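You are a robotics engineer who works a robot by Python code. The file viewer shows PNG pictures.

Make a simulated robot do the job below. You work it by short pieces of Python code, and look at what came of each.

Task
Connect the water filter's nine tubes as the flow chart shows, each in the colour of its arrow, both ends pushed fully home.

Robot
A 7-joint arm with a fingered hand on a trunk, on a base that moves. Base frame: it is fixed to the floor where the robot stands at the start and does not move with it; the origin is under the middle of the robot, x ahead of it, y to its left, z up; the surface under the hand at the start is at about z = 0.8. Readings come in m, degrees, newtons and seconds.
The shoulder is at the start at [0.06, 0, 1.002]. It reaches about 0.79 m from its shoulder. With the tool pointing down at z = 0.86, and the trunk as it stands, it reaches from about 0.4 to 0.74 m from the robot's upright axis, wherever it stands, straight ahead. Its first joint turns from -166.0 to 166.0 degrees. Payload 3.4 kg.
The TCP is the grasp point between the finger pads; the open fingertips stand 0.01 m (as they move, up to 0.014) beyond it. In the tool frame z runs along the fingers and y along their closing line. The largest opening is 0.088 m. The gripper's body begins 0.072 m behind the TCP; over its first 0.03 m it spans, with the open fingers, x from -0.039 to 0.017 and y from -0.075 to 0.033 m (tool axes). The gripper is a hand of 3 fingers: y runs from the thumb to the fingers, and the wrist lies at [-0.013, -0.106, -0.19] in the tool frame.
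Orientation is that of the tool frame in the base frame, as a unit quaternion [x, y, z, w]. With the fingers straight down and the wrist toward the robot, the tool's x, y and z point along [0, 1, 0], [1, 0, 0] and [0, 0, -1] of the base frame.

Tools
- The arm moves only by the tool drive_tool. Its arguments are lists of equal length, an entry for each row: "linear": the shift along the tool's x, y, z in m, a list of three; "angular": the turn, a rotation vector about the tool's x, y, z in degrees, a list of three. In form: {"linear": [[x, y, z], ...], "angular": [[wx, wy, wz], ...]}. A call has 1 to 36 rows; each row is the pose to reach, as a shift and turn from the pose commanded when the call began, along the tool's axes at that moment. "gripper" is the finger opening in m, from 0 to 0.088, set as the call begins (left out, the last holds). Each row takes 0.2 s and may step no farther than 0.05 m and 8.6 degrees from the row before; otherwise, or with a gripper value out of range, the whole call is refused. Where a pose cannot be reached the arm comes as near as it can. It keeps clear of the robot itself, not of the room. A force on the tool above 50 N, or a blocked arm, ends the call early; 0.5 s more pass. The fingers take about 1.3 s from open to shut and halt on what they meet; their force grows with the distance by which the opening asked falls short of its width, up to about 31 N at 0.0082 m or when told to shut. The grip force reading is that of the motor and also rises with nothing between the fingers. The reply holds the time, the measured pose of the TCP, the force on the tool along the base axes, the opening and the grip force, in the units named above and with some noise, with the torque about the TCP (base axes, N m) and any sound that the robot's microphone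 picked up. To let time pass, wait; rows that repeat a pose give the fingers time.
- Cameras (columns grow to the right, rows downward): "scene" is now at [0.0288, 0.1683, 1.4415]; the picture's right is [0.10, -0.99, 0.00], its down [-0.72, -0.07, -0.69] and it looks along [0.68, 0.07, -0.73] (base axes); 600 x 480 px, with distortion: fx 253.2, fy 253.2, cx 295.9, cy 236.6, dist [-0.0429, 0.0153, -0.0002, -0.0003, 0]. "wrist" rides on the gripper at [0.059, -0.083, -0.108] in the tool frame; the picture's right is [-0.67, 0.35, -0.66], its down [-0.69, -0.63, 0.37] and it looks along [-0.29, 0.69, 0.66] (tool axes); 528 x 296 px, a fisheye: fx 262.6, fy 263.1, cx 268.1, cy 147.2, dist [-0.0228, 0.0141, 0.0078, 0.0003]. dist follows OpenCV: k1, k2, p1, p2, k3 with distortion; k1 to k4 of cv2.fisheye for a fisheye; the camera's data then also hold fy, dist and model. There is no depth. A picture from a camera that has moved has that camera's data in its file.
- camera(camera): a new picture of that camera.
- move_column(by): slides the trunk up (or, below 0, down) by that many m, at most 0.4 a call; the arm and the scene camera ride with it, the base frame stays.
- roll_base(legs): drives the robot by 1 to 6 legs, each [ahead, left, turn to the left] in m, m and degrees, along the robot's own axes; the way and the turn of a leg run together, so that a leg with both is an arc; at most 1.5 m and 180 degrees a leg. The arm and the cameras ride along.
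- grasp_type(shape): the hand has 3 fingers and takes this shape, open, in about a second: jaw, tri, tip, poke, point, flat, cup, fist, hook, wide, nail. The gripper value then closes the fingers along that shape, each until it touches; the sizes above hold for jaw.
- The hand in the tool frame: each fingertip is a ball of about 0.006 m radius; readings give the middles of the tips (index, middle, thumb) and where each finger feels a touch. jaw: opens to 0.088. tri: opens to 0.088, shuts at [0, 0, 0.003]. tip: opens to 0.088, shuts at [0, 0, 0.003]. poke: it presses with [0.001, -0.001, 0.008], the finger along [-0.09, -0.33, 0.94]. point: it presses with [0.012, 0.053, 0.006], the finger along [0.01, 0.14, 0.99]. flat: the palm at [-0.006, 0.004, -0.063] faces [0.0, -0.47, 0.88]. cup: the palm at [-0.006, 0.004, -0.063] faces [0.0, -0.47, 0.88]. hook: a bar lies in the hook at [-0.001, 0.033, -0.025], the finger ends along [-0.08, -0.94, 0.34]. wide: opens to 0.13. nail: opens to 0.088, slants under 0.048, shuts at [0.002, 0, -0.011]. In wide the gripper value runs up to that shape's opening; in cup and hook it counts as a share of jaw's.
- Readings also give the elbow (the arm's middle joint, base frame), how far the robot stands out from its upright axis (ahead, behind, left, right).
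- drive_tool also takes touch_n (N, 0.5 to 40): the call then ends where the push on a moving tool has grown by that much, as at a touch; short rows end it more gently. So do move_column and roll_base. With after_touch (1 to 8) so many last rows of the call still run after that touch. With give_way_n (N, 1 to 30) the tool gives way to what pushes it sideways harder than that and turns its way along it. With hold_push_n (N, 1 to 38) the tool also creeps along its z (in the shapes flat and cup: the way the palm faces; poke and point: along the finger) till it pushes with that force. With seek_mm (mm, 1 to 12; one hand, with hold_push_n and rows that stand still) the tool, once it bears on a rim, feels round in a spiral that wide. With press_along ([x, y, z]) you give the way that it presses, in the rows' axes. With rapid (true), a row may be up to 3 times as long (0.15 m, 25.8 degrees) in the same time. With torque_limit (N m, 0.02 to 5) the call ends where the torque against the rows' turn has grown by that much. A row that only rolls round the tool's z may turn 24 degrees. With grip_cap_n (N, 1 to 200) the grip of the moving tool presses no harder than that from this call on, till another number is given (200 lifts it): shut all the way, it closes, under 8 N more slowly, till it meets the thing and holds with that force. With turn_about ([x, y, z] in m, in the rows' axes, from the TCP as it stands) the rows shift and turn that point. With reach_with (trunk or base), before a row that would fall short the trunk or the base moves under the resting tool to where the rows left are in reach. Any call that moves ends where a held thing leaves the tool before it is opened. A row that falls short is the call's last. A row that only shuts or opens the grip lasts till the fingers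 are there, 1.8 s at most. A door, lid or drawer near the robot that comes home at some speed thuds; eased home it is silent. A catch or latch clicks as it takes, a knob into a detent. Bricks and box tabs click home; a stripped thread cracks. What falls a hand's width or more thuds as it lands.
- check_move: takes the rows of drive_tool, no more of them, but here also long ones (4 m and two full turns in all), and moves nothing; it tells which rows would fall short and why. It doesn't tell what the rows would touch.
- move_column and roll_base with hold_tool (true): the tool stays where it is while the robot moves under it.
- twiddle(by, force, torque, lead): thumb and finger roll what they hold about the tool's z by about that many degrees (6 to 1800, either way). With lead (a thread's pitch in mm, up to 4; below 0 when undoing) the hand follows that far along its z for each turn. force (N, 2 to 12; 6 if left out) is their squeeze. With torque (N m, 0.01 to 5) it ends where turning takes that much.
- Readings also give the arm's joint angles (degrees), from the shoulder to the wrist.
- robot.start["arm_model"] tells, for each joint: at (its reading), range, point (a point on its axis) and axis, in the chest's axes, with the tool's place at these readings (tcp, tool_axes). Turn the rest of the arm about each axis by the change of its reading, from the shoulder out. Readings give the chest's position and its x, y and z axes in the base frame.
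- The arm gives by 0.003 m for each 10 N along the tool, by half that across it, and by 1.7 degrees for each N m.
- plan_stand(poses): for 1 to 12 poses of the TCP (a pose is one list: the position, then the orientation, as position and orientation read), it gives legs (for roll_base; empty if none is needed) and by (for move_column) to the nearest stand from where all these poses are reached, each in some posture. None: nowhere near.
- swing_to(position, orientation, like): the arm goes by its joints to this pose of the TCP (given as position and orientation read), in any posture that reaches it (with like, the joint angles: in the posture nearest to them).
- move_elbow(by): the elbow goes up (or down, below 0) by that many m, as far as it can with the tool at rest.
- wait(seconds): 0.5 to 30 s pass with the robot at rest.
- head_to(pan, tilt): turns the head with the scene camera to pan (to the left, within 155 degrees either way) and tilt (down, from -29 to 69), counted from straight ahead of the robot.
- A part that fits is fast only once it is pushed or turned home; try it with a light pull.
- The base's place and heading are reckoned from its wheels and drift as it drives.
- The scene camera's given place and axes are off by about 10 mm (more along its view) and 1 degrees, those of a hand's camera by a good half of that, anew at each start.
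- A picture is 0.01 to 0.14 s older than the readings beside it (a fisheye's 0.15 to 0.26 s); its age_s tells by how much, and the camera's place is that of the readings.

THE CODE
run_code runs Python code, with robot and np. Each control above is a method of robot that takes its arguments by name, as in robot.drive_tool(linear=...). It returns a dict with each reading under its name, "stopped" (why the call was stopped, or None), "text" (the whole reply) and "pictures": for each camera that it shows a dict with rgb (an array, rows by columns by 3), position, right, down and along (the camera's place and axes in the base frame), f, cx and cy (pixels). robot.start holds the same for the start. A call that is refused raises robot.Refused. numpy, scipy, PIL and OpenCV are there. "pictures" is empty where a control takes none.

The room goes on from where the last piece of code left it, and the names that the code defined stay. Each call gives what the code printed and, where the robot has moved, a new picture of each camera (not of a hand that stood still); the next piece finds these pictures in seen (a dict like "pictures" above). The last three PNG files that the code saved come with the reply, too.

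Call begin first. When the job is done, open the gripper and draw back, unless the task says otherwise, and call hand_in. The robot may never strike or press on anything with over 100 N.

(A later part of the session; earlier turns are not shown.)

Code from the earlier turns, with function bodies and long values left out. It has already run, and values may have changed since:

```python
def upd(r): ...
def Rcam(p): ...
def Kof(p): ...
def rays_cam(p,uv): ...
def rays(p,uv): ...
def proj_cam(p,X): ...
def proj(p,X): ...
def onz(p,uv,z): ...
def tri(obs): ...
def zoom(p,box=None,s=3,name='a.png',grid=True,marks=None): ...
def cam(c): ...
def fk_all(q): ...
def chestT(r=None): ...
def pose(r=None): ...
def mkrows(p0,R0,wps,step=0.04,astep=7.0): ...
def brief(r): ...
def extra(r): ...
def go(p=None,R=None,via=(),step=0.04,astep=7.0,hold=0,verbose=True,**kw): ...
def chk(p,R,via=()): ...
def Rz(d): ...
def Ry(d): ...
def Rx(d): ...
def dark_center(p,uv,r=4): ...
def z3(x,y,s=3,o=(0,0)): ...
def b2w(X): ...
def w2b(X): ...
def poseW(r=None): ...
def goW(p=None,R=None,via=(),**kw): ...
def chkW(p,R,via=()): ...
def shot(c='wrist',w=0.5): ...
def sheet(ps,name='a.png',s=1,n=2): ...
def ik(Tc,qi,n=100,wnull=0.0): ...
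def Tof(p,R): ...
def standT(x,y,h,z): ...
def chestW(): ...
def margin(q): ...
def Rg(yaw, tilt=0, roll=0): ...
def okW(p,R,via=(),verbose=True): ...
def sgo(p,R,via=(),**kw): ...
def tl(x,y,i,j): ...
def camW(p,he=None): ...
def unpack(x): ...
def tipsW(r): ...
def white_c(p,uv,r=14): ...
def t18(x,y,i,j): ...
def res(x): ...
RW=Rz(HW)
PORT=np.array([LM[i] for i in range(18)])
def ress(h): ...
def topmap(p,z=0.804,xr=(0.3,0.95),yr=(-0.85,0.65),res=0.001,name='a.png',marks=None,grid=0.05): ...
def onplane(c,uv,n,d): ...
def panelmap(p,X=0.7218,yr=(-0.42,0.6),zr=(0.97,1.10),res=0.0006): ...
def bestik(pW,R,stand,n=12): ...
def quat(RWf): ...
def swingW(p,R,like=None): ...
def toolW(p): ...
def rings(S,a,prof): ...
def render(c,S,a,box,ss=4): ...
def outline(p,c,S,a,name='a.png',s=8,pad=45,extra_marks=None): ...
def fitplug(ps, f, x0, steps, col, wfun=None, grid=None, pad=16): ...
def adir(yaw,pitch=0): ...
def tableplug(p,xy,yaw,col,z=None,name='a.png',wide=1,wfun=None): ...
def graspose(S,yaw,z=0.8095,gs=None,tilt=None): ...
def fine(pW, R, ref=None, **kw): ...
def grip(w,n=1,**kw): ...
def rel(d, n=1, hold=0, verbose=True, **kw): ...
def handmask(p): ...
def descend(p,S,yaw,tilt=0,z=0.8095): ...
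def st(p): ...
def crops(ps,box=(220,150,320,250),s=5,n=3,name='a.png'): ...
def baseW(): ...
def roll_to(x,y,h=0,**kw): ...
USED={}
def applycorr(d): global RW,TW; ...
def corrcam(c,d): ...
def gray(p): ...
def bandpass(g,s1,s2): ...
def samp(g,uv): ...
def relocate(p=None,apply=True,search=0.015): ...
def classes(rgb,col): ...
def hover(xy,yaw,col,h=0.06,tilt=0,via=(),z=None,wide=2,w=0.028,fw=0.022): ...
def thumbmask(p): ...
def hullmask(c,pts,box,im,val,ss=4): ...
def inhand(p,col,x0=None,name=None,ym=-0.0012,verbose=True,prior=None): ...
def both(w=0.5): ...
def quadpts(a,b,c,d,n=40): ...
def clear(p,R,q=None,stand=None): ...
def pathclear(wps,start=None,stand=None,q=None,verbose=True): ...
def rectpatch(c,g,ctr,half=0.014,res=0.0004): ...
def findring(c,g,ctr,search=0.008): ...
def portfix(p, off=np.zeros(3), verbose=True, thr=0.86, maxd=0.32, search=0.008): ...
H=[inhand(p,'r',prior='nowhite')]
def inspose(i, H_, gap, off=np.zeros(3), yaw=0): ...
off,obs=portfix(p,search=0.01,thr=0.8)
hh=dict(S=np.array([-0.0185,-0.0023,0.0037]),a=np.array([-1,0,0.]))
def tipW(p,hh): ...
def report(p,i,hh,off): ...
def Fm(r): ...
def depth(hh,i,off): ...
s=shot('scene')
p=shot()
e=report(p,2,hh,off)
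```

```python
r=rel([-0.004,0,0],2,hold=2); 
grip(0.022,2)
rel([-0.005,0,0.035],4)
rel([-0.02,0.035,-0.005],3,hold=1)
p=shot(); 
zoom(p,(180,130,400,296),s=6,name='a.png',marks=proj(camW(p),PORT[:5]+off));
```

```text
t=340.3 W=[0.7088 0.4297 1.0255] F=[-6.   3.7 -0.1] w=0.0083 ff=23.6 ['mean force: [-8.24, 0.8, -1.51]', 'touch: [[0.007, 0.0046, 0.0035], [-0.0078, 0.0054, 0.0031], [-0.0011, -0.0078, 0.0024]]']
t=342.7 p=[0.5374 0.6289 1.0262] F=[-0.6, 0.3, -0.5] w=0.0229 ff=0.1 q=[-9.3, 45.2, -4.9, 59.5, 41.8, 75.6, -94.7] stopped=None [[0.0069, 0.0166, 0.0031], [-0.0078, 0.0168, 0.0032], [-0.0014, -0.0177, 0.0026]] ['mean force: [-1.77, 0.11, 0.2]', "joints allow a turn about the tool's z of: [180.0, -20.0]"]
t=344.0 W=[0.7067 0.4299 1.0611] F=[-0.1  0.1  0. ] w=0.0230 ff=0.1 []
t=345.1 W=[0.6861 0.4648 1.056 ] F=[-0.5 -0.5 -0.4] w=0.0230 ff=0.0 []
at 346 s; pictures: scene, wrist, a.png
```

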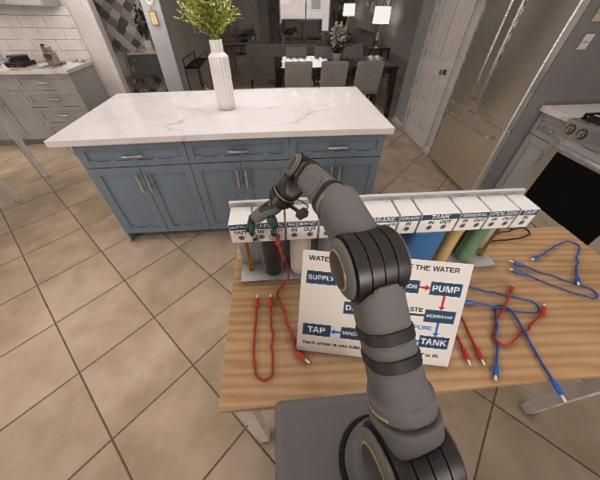

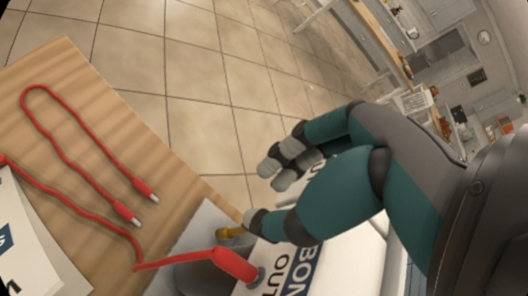

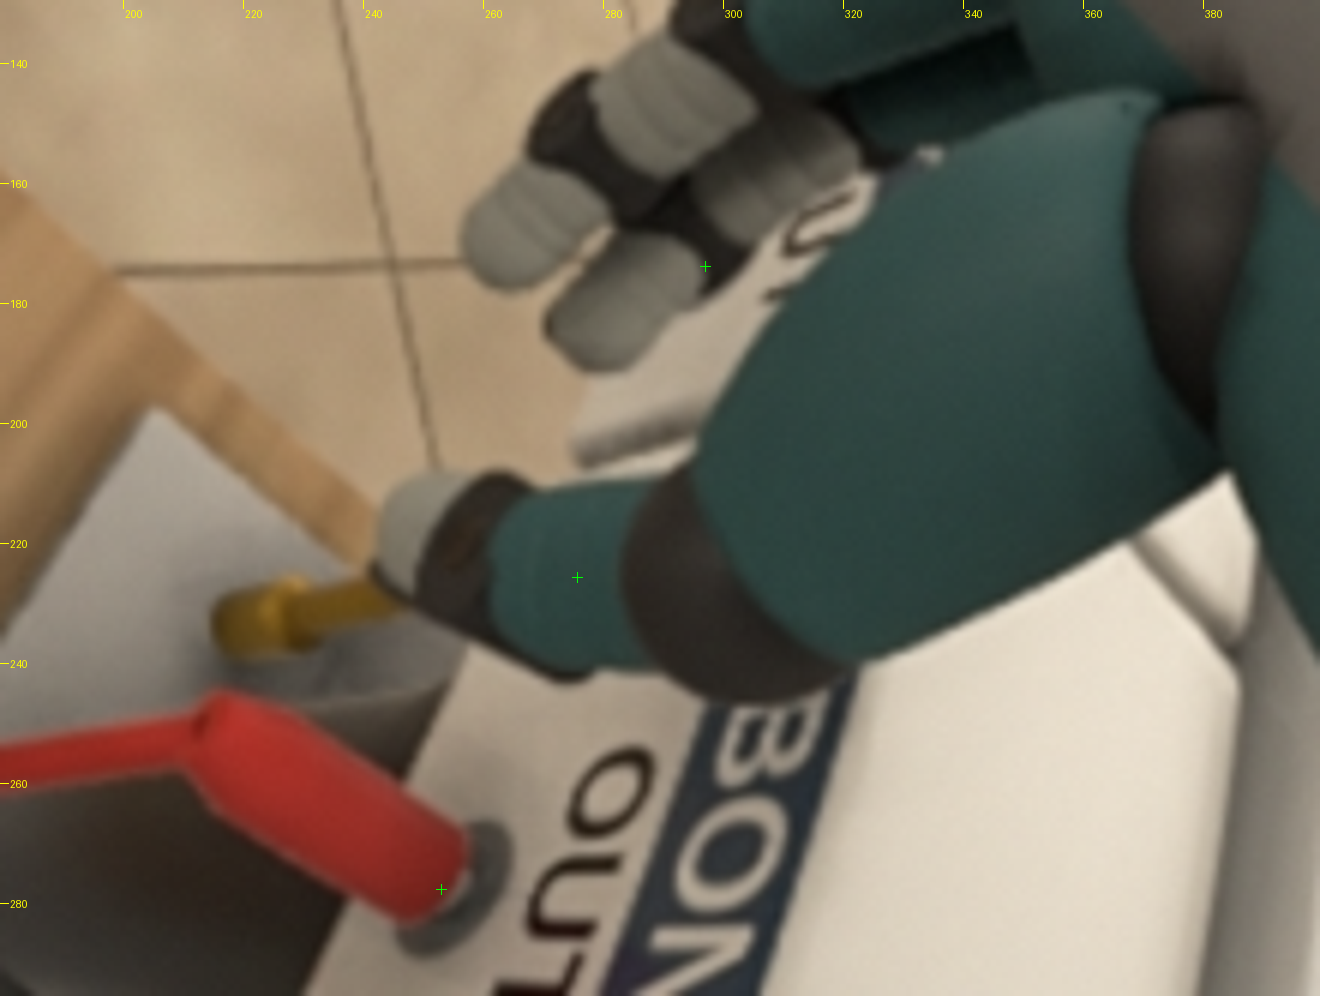

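```python
USED[2]='r'
def overhead_pose(Y): return np.array([0.775,Y-0.045,1.128]),Rg(-90,0)
wp=[((0.68,0.46,1.13),Rg(0,0)),((0.70,0.42,1.14),Rg(-60,0)),overhead_pose(PORT[2,1])]
pathclear(wp)
r=sgo(*wp[-1],via=wp[:-1],step=0.025,astep=7,hold=1)
p=shot(); zoom(p,s=3,name='a.png',marks=proj(camW(p),PORT[:6]+off))
topmap(p,z=PORT[2,2],xr=(0.67,0.75),yr=(0.37,0.49),res=0.0001,grid=0.01,name='b.png');
```

```text
clear {'chart': (np.float64(0.09), 'thumb', [0.68, 0.46, 1.08]), 'filter': (np.float64(0.019), 'tip', [0.78, 0.38, 1.13]), 'table': (np.float64(0.286), 'thumb', [0.68, 0.46, 1.08])} ik err 0.000 margin 32 [-32.  33. -31.  64.  13.  50.   6.]
t=349.5 p=[0.6131 0.6059 1.1275] F=[-0.6, -0.3, 0.2] w=0.0230 ff=0.0 q=[-32.9, 32.3, -31.8, 65.8, 13.5, 48.6, 5.6] stopped=None err mm [-1.4 -1.2 -0.5] deg 0.6 ["joints allow a turn about the tool's z of: [50.0, -60.0]"]
at 350 s; pictures: scene, wrist, a.png, b.png
```

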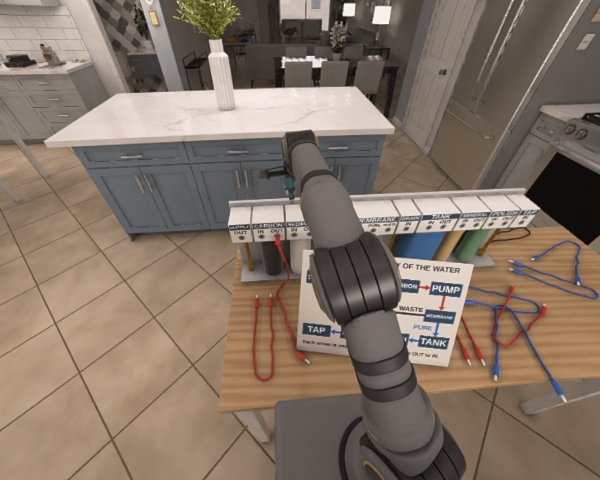

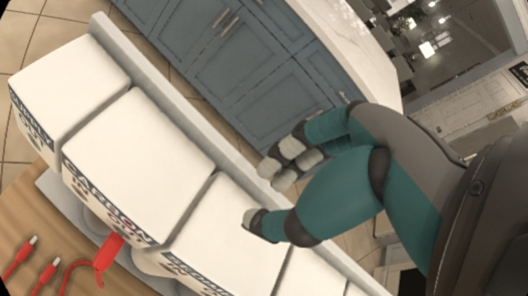

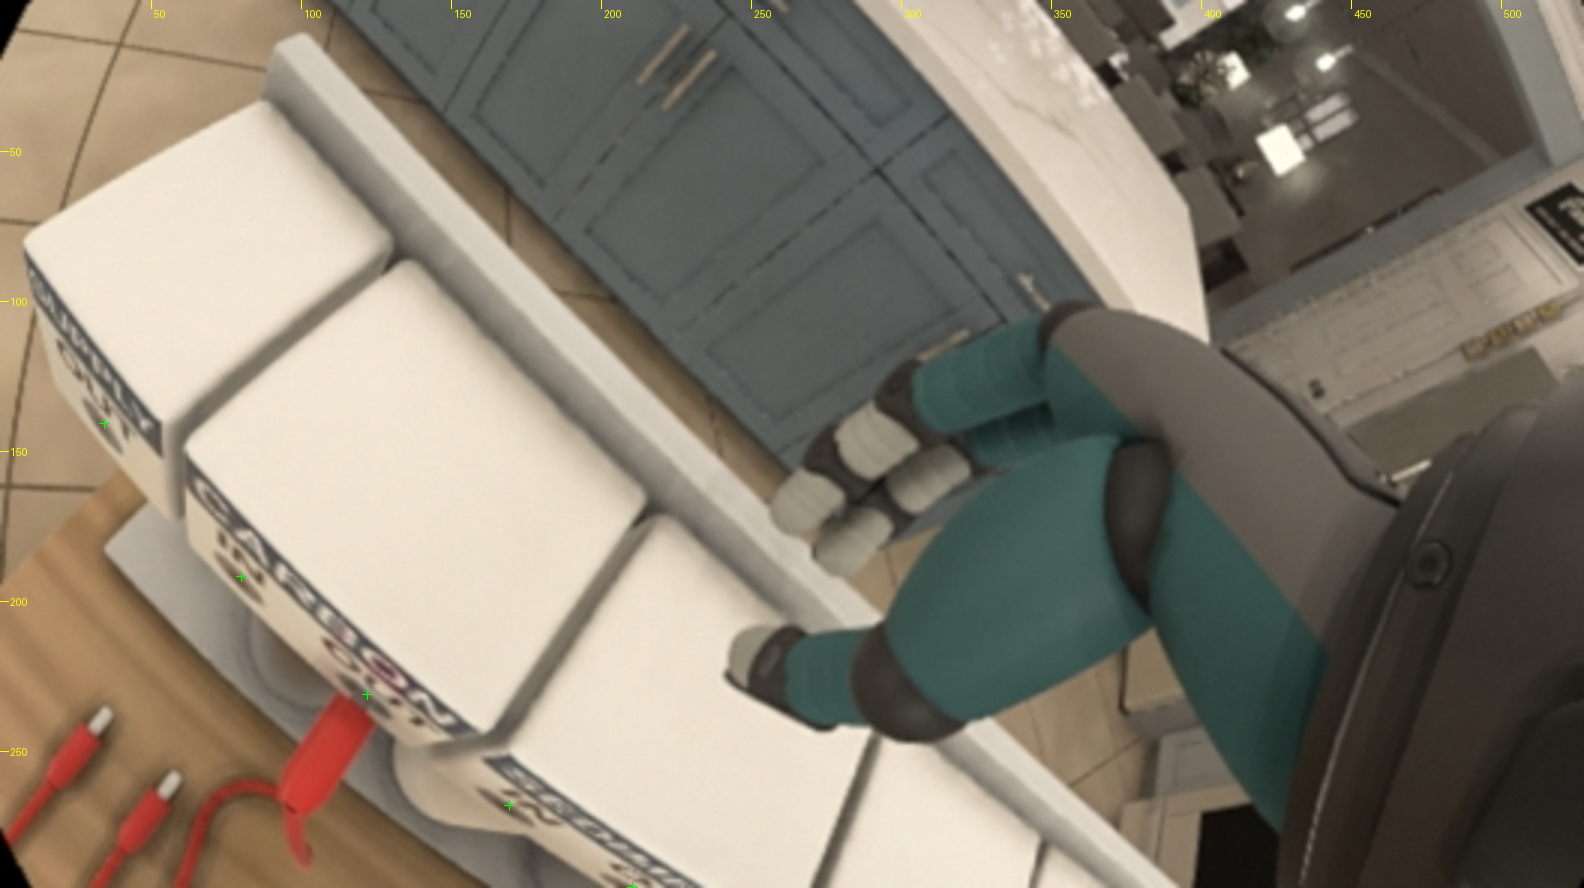

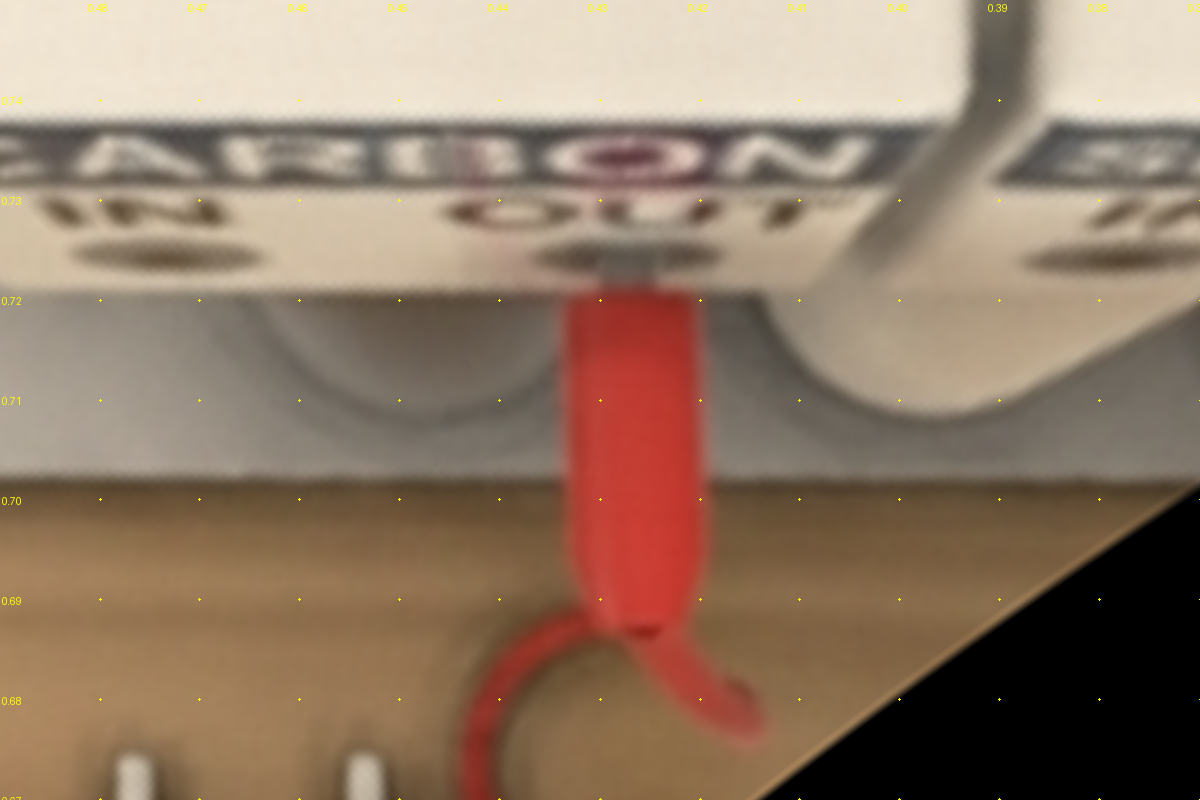

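```python
wp=[((0.70,0.42,1.14),Rg(-60,0)),((0.665,0.43,1.10),Rg(0,12))]
r=sgo(*wp[-1],via=wp[:-1],step=0.03,astep=8,verbose=False)
upd(robot.grasp_type(shape='tip'))
PT=12
tgt=np.array([0.668,PORT[2,1]+off[1],PORT[2,2]+0.003])
pathclear([(tgt,Rg(0,PT)),(tgt+[0.02,0,0],Rg(0,PT))])
grip(0.012,2,grip_cap_n=200)
sgo(tgt+[0,0,0.02],Rg(0,PT),step=0.02,hold=1)
p=shot(); print(toolW(p)[0],st(p)); o2,obs=portfix(p,off=off)
zoom(p,(180,130,400,296),s=6,name='a.png',marks=proj(camW(p),PORT[:5]+off));
```

```text
clear {'chart': (np.float64(0.031), 'thumb', [0.67, 0.43, 1.03]), 'filter': (np.float64(0.019), 'tip', [0.69, 0.43, 1.03]), 'table': (np.float64(0.231), 'thumb', [0.69, 0.43, 1.03])} ik err 0.000 margin 53 [  -9.   30.   -3.   84.   45.   58. -109.]
t=356.3 p=[0.4966 0.6148 1.1017] F=[-0.5, -0.6, -0.1] w=0.0078 ff=0.1 q=[-10.6, 21.4, -3.8, 82.3, 40.9, 65.5, -100.3] stopped=None [[0.001, 0.0109, 0.0034], [-0.0079, -0.003, -0.0395], [-0.0003, -0.0115, 0.0026]] ['mean force: [0.14, 0.15, -0.26]', "joints allow a turn about the tool's z of: [50.0, -60.0]"]
t=357.5 p=[0.5001 0.6121 1.0459] F=[0.0, 0.3, 0.8] w=0.0082 ff=0.0 q=[-9.1, 24.3, -2.4, 88.7, 43.8, 58.7, -107.4] stopped=None err mm [ 0.4 -1.1  0.1] deg 0.3 ["joints allow a turn about the tool's z of: [60.0, -80.0]"]
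[0.6691 0.424  1.0466] t=358.0 w=0.0082 ff=0.0 tips=[[0.001, 0.0109, 0.0034], [-0.0079, -0.003, -0.0395], [-0.0003, -0.0115, 0.0026]] ['mean force: [0.07, 0.2, -0.02]']
no ports seen
at 358 s; pictures: scene, wrist, a.png
```

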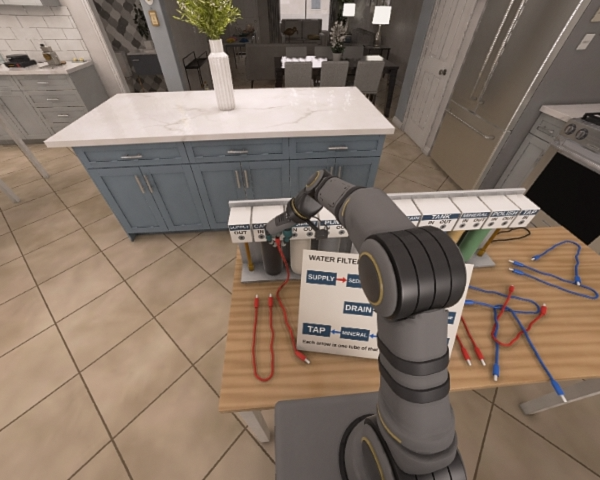

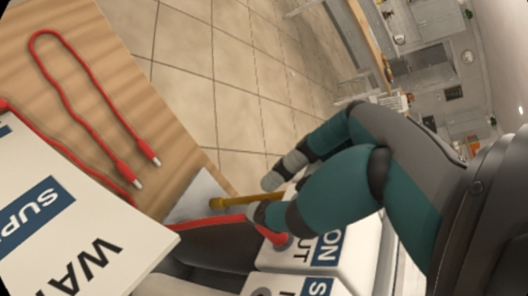

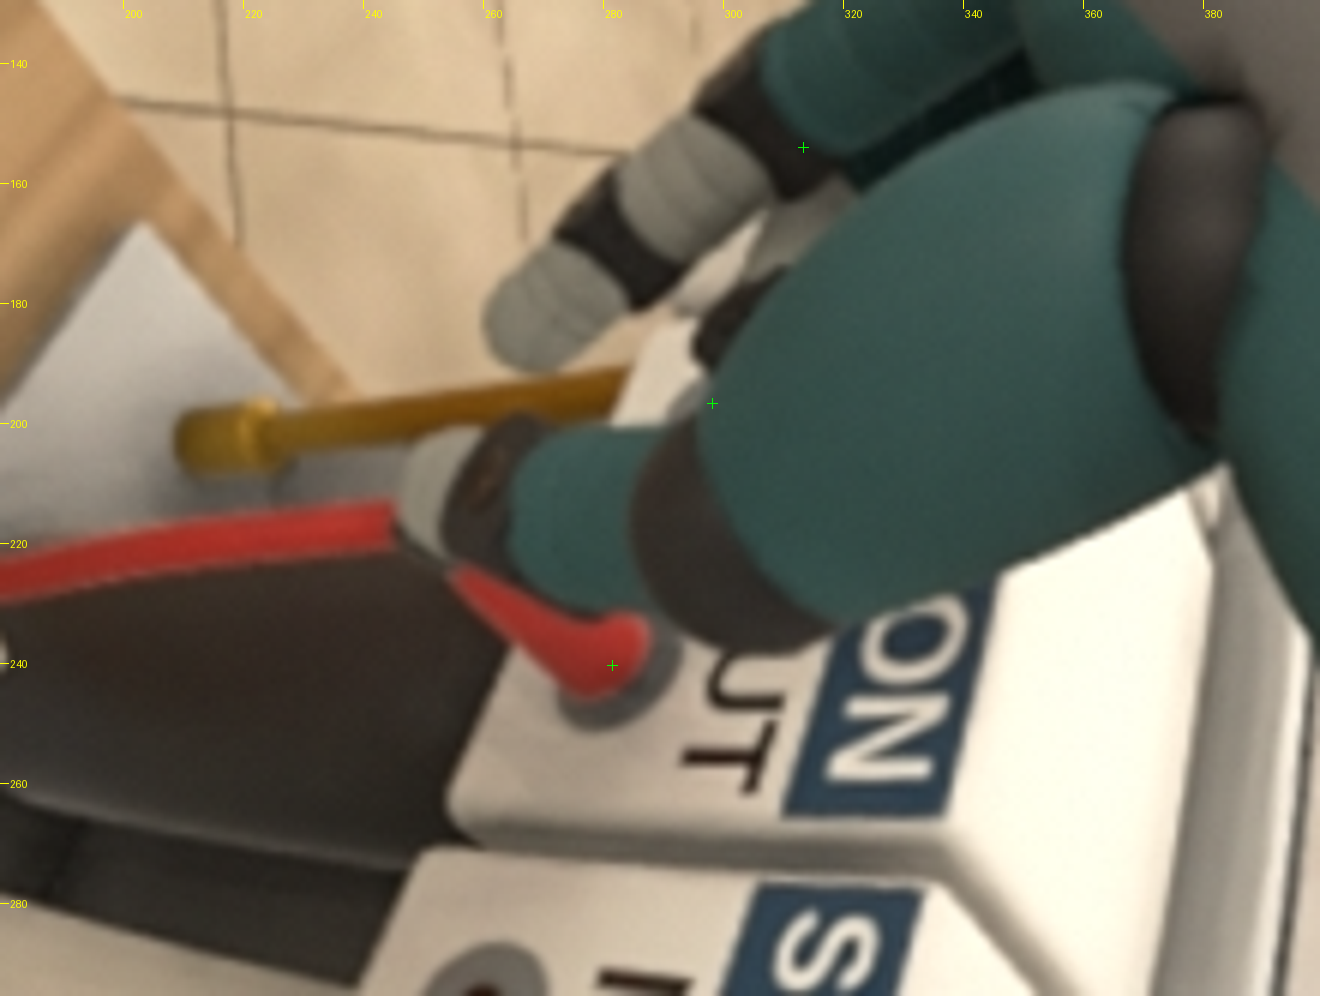

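```python
cur=(toolW(p)[0]+poseW()[0])/2
rel([0,0.4265-cur[1],1.0255-cur[2]],4,hold=1)
grip(0.0,2,grip_cap_n=15)
p=shot(); print(toolW(p)[0],st(p))
r=rel([0.02,0,0],12,touch_n=2.5)
ps=[p,shot()]
for k in range(10):
    r=rel([0.0012,0,0],1,hold=2,verbose=False)
    F=Fm(r); print(poseW()[0],F.round(1),r['ft_torque'],'w',r['width'],r['fingertips'][0],r['fingertips'][2],[l for l in extra(r) if l.startswith(('touch','heard','stop'))])
    if F[0]<-18 or abs(F[2])>7 or abs(F[1])>7: break
ps.append(shot()); crops(ps)
```

```text
t=359.3 W=[0.6685 0.4271 1.0251] F=[ 0.8 -0.2 -0.5] w=0.0082 ff=0.0 []
t=360.5 p=[0.5    0.6136 1.025 ] F=[-0.3, 0.7, 1.2] w=0.0000 ff=15.1 q=[-10.9, 26.0, -4.4, 90.3, 46.3, 56.7, -110.5] stopped=None [[0.0023, 0.0013, 0.003], [-0.0075, -0.0029, -0.0454], [-0.0034, -0.0018, 0.0019]] ['mean force: [-0.07, -0.1, 0.05]', "joints allow a turn about the tool's z of: [60.0, -100.0]"]
[0.6698 0.4249 1.0255] t=361.0 w=0.0000 ff=15.1 tips=[[0.0023, 0.0013, 0.003], [-0.0071, -0.0033, -0.0479], [-0.0034, -0.0018, 0.0019]] ['mean force: [0.01, -0.02, 0.25]']
t=363.1 W=[0.6768 0.4281 1.0254] F=[-2.6  0.1  0.4] w=0.0000 ff=14.8 ["stopped in row 8: the force on the tool changed by as much as was asked; the commanded pose now lies on the row's line, as far along as the tool got"]
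[0.6782 0.4291 1.0253] [-3.3 -0.3  0.3] [0.0, 0.02, -0.01] w 0.0 [0.0012, 0.0019, 0.0032] [-0.0037, -0.0021, 0.0007] []
[0.6784 0.429  1.0254] [-4.8  0.1  0.5] [-0.05, -0.03, -0.02] w 0.0 [0.0012, 0.0019, 0.0032] [-0.0037, -0.0021, 0.0007] []
[0.6785 0.4296 1.0275] [-5.9  0.1  0.6] [-0.01, 0.02, -0.02] w 0.0 [0.0011, 0.0017, 0.0033] [-0.0019, -0.0026, 0.001] []
[0.6792 0.4288 1.0265] [-5.8  0.2  0.4] [-0.02, -0.01, -0.03] w 0.0 [0.0011, 0.0017, 0.0033] [-0.0016, -0.0035, 0.0024] []
[0.6809 0.4281 1.0275] [-6.8  1.   0.8] [0.02, 0.03, 0.01] w 0.0 [0.0011, 0.0034, 0.0028] [-0.0009, -0.0032, 0.0031] []
[0.6816 0.4288 1.0262] [-7.5  0.8  1. ] [-0.02, 0.04, -0.02] w 0.0 [0.0011, 0.0034, 0.0028] [0.0004, -0.0023, 0.003] []
[0.6818 0.4287 1.0275] [-7.9  0.8  1.7] [0.0, 0.08, -0.04] w 0.0 [0.0011, 0.0034, 0.0028] [0.0014, -0.003, 0.0015] []
[0.6837 0.4277 1.0269] [-9.3  1.1  1.7] [-0.04, 0.08, -0.02] w 0.0 [0.0011, 0.0034, 0.0028] [0.0022, -0.003, 0.0024] []
[0.6839 0.4274 1.0269] [-10.3   0.9   1.2] [-0.03, 0.07, -0.04] w 0.0 [0.0011, 0.0034, 0.0028] [0.0022, -0.003, 0.0024] []
[0.6836 0.4287 1.0265] [-12.6   0.9   2.1] [-0.02, 0.09, -0.05] w 0.0 [0.0011, 0.0034, 0.0028] [0.0022, -0.003, 0.0024] []
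at 371 s; pictures: scene, wrist, a.png
```

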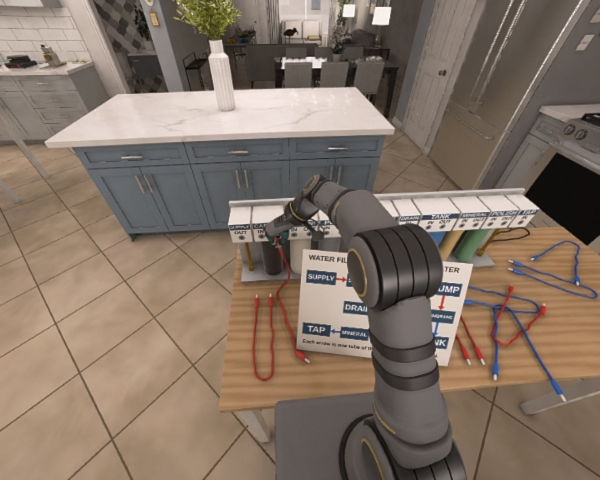

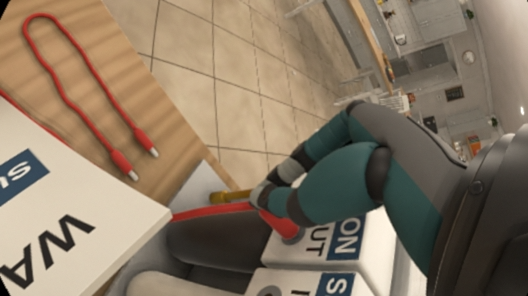

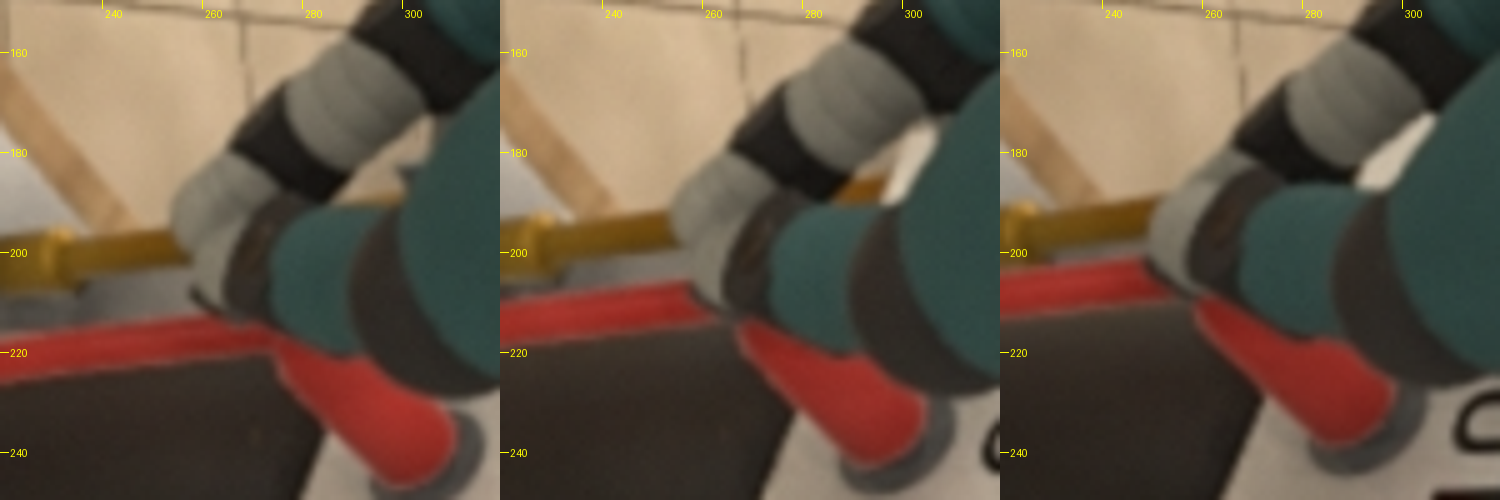

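```python
ps=[ps[-1]]
for k in range(12):
    r=rel([0.001,0,-0.0001],1,hold=2,verbose=False)
    F=Fm(r); print(poseW()[0],F.round(1),r['ft_torque'],'w',r['width'],r['fingertips'][0],r['fingertips'][2],[l for l in extra(r) if l.startswith(('touch','heard','stop'))])
    if k%2==1: q=cam('wrist'); ps.append(q)
    if F[0]<-25 or abs(F[2])>8 or abs(F[1])>8: break
ps.append(shot()); crops(ps,box=(230,170,330,270),n=4,s=4)
```

```text
[0.6838 0.4286 1.0264] [-13.8   0.7   1.6] [-0.03, 0.07, -0.03] w 0.0 [0.0011, 0.0034, 0.0028] [0.0022, -0.003, 0.0024] []
[0.6842 0.4296 1.0267] [-15.9   1.1   1.9] [-0.03, 0.07, 0.0] w 0.0 [0.0011, 0.0034, 0.0028] [0.0024, -0.0033, 0.0016] []
[0.6843 0.4297 1.0267] [-17.    0.3   2. ] [-0.03, 0.08, -0.01] w 0.0 [0.0011, 0.0034, 0.0028] [0.0024, -0.0033, 0.0016] []
[0.686  0.4308 1.0267] [-16.3   1.4   2. ] [-0.02, 0.1, 0.0] w 0.0 [0.0011, 0.0034, 0.0028] [0.0024, -0.0033, 0.0016] []
[0.6878 0.4291 1.0264] [-16.2   1.1   1.5] [-0.01, 0.11, -0.04] w 0.0 [0.0011, 0.0034, 0.0028] [0.0024, -0.0033, 0.0016] ['heard: snap']
[0.688  0.4291 1.0265] [-18.1   1.2   1.8] [-0.03, 0.06, -0.04] w 0.0 [0.0011, 0.0034, 0.0028] [0.0024, -0.0033, 0.0016] []
[0.6891 0.4306 1.0257] [-21.6   1.8   1.9] [-0.06, 0.04, 0.03] w 0.0 [0.0011, 0.0034, 0.0028] [0.0024, -0.0033, 0.0016] []
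[0.6892 0.4308 1.026 ] [-23.    1.5   2.4] [0.02, 0.1, 0.03] w 0.0 [0.0011, 0.0034, 0.0028] [0.0024, -0.0033, 0.0016] []
[0.69   0.4303 1.0269] [-25.4   1.1   2.3] [-0.07, 0.09, 0.02] w 0.0 [0.0014, 0.003, 0.0032] [0.0024, -0.0033, 0.0016] ['touch: [[0.0005, 0.0015, 0.0033], -, -]']
at 378 s; pictures: scene, wrist, a.png
```

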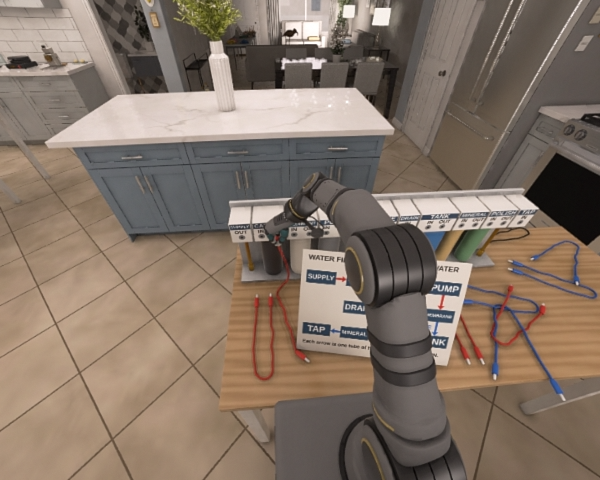

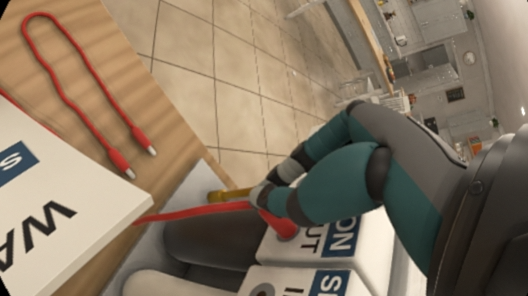

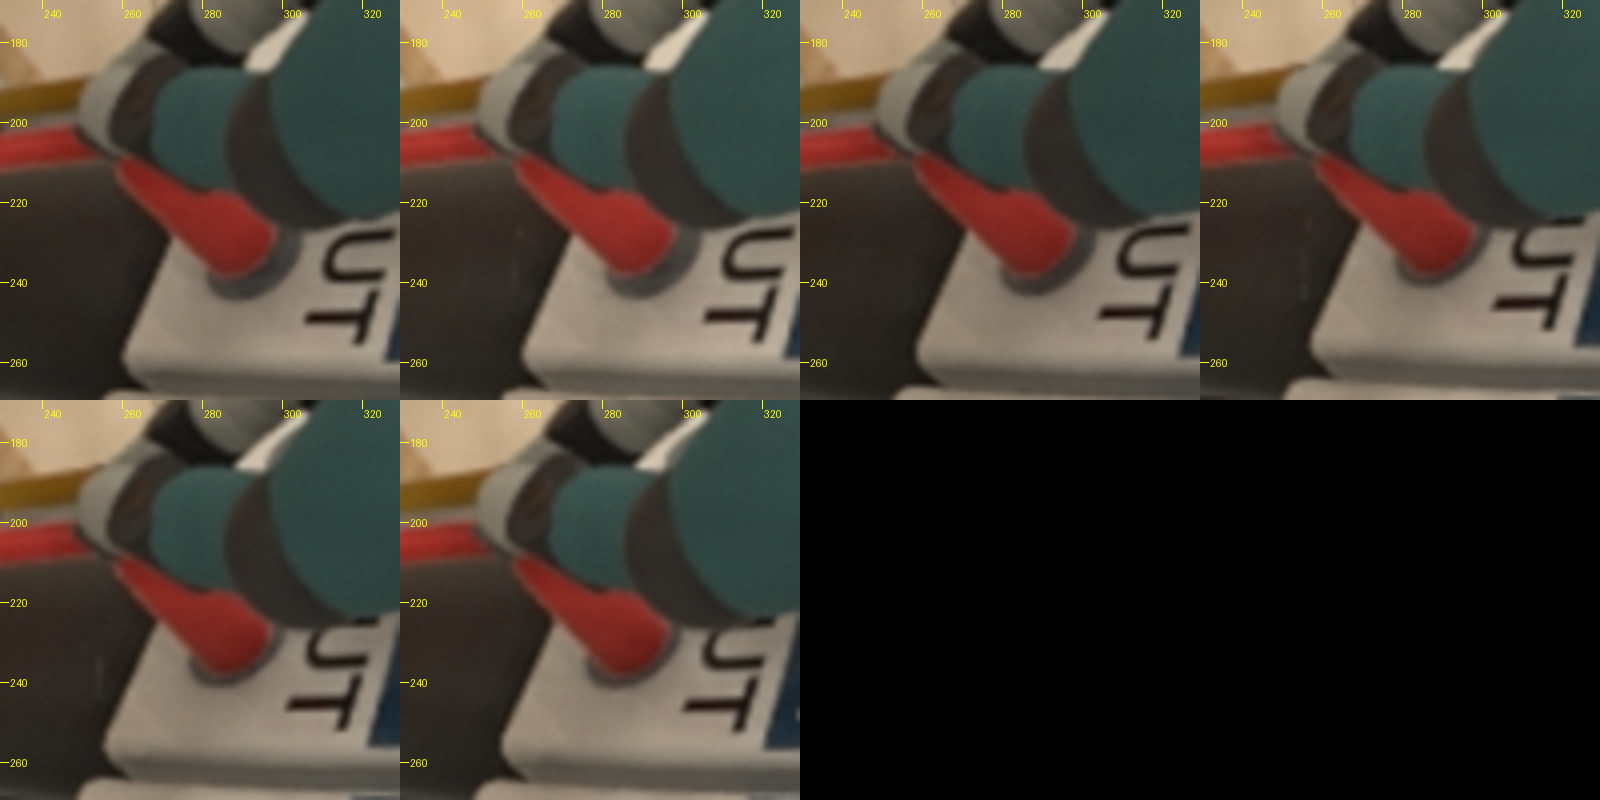

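```python
rel([-0.03,0,0],6); rel([0,0,0.07],3,verbose=False)
upd(robot.grasp_type(shape='tri')); grip(0.028,1,grip_cap_n=16)
sgo((0.60,0.42,1.15),Rg(-60,10),verbose=False)
roll_to(0.0,0.262,0)
sgo((0.42,0.20,1.12),Rg(-80,0),verbose=False)
upd(robot.head_to(pan=0,tilt=45)); s=relocate()
sgo((0.39,0.33,0.96),Rg(-115,0),verbose=False); p=shot()
topmap(p,yr=(0.25,0.65),xr=(0.3,0.72),res=0.0005,name='a.png'); zoom(s,(180,140,400,360),s=4,name='b.png');
```

```text
t=379.6 W=[0.6693 0.428  1.0256] F=[-0.3 -0.3  0.2] w=0.0000 ff=15.0 []
t=383.3 p=[0.4988 0.6125 1.0951] F=[0.7, 0.3, 0.1] w=0.0298 ff=0.0 q=[-10.9, 21.7, -4.4, 83.4, 41.5, 64.6, -101.7] stopped=None [[0.0071, 0.0197, 0.0032], [-0.0071, 0.02, 0.0035], [-0.0002, -0.0198, 0.0017]] ['mean force: [0.02, -0.17, 0.04]', "joints allow a turn about the tool's z of: [50.0, -60.0]"]
base [-0.0002  0.2624  0.0123] stopped None [] w 0.0293
relocate [-0.0024  0.0002 -0.1091] scores [ 0.77 -0.3   0.11  0.04  0.89  0.96  0.91  0.96  0.96  0.94  0.94  0.97]
base [-0.0017  0.2623 -0.1022]
at 393 s; pictures: scene, wrist, a.png, b.png
```

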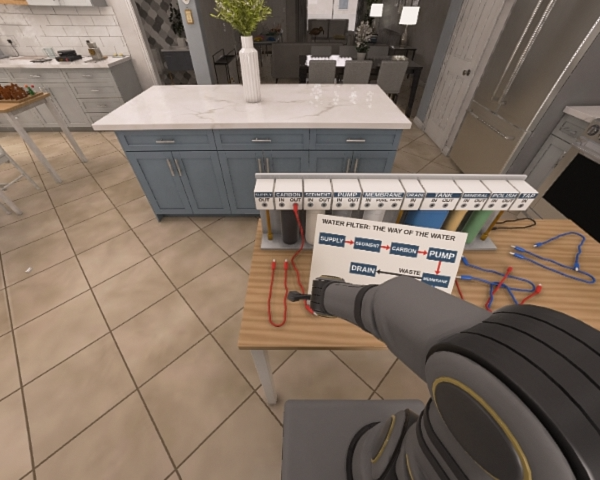

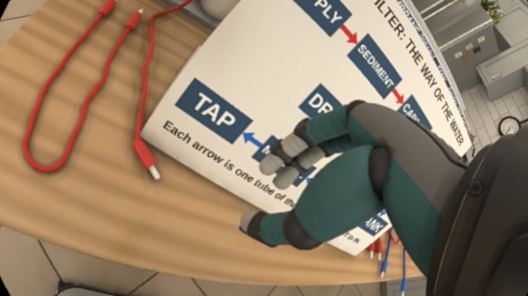

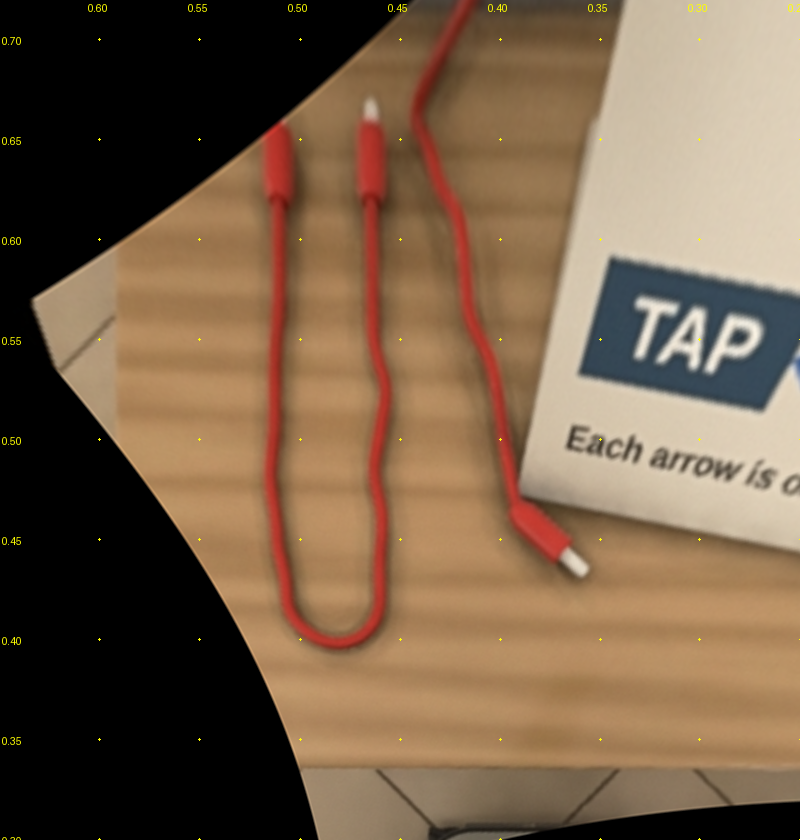

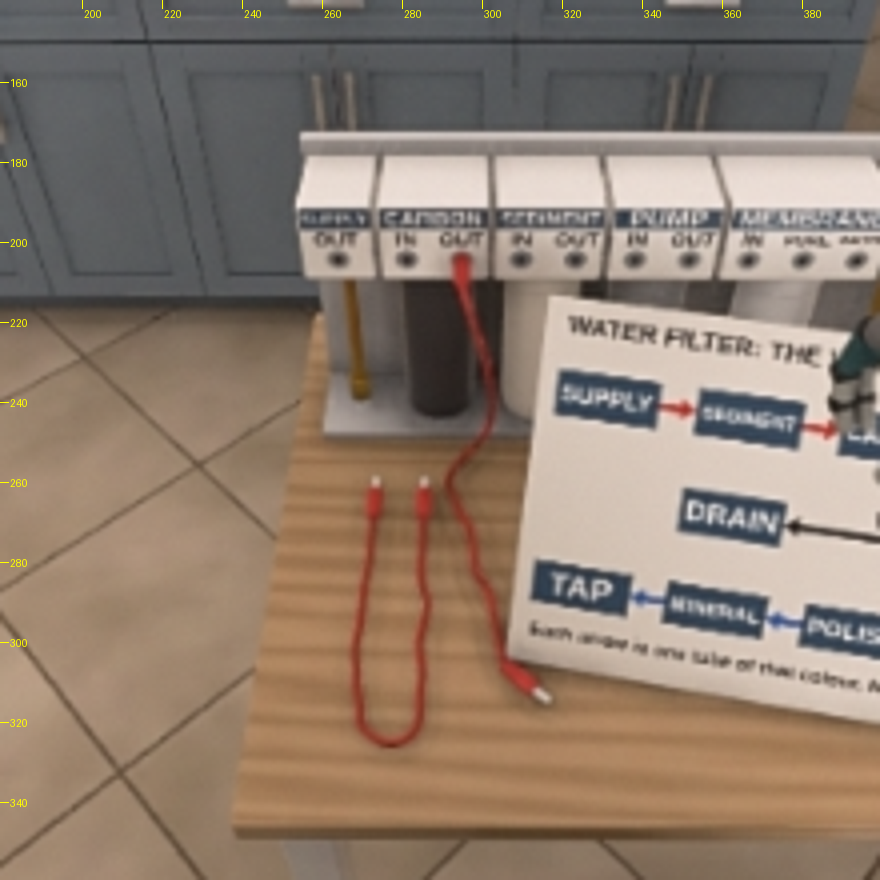

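```python
S,yaw=tableplug(p,(0.445,0.368),-134,'r',wide=2,wfun=handmask)
upd(robot.grasp_type(shape='tip')); grip(0.0,2,grip_cap_n=10)
R=Rg(-165,0)
wp=[((0.42,0.335,0.88),R),((0.436,0.335,0.8125),R),((0.438,0.385,0.8125),R),((0.44,0.41,0.8125),R)]
pathclear(wp)
sgo(*wp[1],via=wp[:1],step=0.02,hold=1)
p=shot(); print(toolW(p)[0])
r=rel([0.004,0.068,0],14,touch_n=4)
rel([0,0,0.06],3,verbose=False); p=shot()
topmap(p,yr=(0.28,0.55),xr=(0.35,0.6),res=0.0003,name='a.png');
```

```text
plug [0.4432 0.3694 0.8063] yaw -132.3 loss 2741.9
t=398.1 p=[0.2655 0.4355 0.955 ] F=[-1.8, -1.2, -0.4] w=0.0000 ff=10.4 q=[36.6, -2.2, 60.5, 141.4, -62.8, 28.7, 103.1] stopped=None [[0.0032, -0.0002, 0.0027], [-0.0072, -0.0028, -0.0417], [-0.0002, -0.0075, 0.0029]] ['mean force: [0.14, 0.08, 0.04]', "joints allow a turn about the tool's z of: [180.0, -20.0]"]
clear {'chart': (np.float64(0.009), 'tip', [0.44, 0.34, 0.81]), 'filter': (np.float64(0.231), 'camera', [0.44, 0.41, 0.81]), 'table': (np.float64(0.018), 'thumb', [0.44, 0.34, 0.81])} ik err 0.000 margin 8 [ -2.  61.  42.  97. -75.  79. 156.]
t=401.1 p=[0.3109 0.4551 0.8146] F=[0.0, 0.0, 0.3] w=0.0000 ff=9.8 q=[6.2, 53.2, 37.8, 107.7, -77.1, 69.6, 154.3] stopped=None err mm [1.  1.2 2.1] deg 0.3 ["joints allow a turn about the tool's z of: [120.0, -360.0]"]
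[0.4381 0.3364 0.8141]
t=404.9 W=[0.4401 0.4025 0.8145] F=[ 0.2 -1.   0.2] w=0.0000 ff=9.9 []
at 406 s; pictures: scene, wrist, a.png
```

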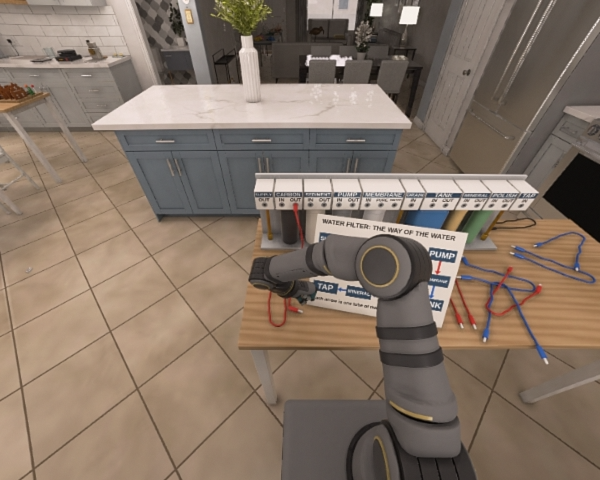

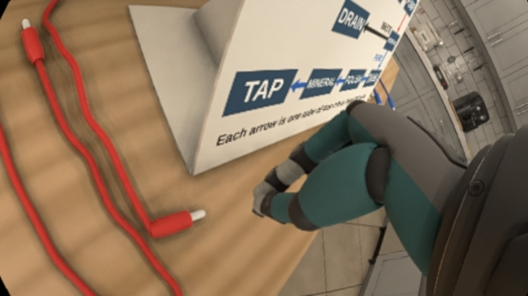

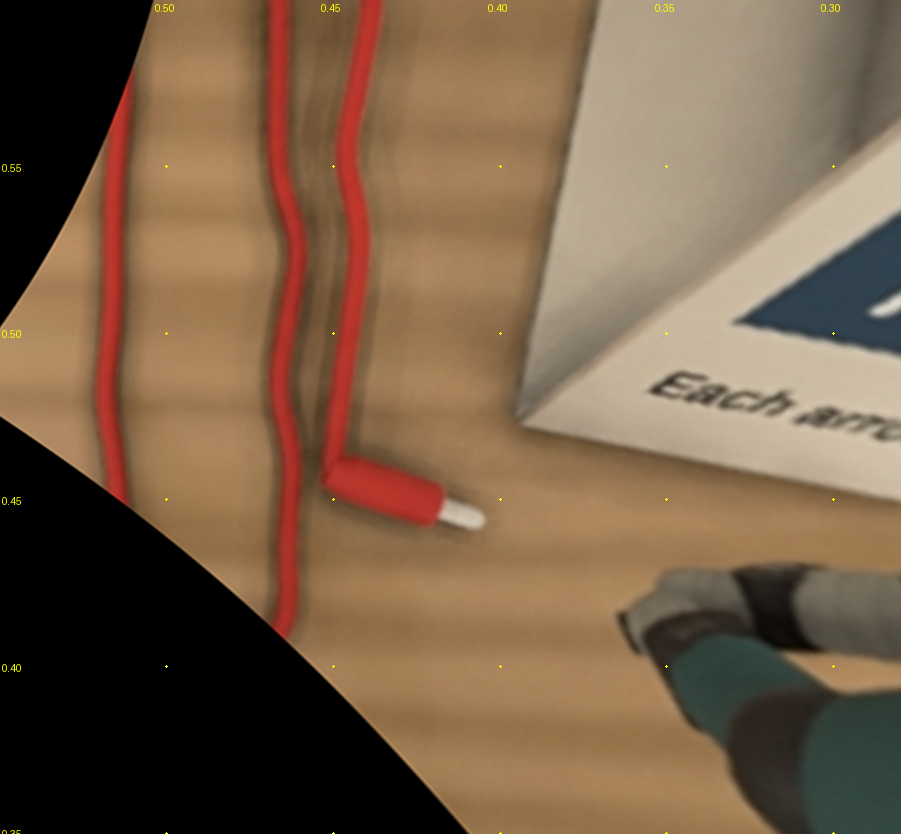

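```python
sgo((0.43,0.43,0.90),Rg(-135,0),verbose=False)
upd(robot.grasp_type(shape='tri'))
GS=0.0145
def pick(xy,yaw,col,tilt=2,cap=16,via=(),w=0.027,z=None,wide=2,h=0.055):
    p,S,y=hover(xy,yaw,col,h=h,tilt=tilt,via=via,w=w,z=z,wide=wide)
    return p,S,y
def take(p,S,y,col,tilt=2,cap=16,lift=(0,0,0.03)):
    gp,gR=graspose(S,y,tilt=tilt); print({k:(round(v[0],3),v[1]) for k,v in clear(gp,gR).items()})
    descend(p,S,y,tilt=tilt)
    grip(0.0,3,grip_cap_n=cap,hold_push_n=3)
    rel(lift,3,verbose=False)
    q=shot(); return inhand(q,col,prior='nowhite',ym=-0.002,name='b.png')
p,S,yaw=pick((0.449,0.418),-107,'r')
```

```text
t=410.4 p=[0.2976 0.5291 0.8671] F=[0.6, 0.2, 0.0] w=0.0298 ff=1.2 q=[11.6, 40.4, 46.5, 122.1, -100.2, 51.0, 123.2] stopped=None err mm [ 1.5 -0.2  2.6] deg 0.3 ["joints allow a turn about the tool's z of: [150.0, -360.0]"]
plug [0.4493 0.4197 0.8063] yaw -107.8 loss 654.1
at 411 s; pictures: scene, wrist, a.png
```

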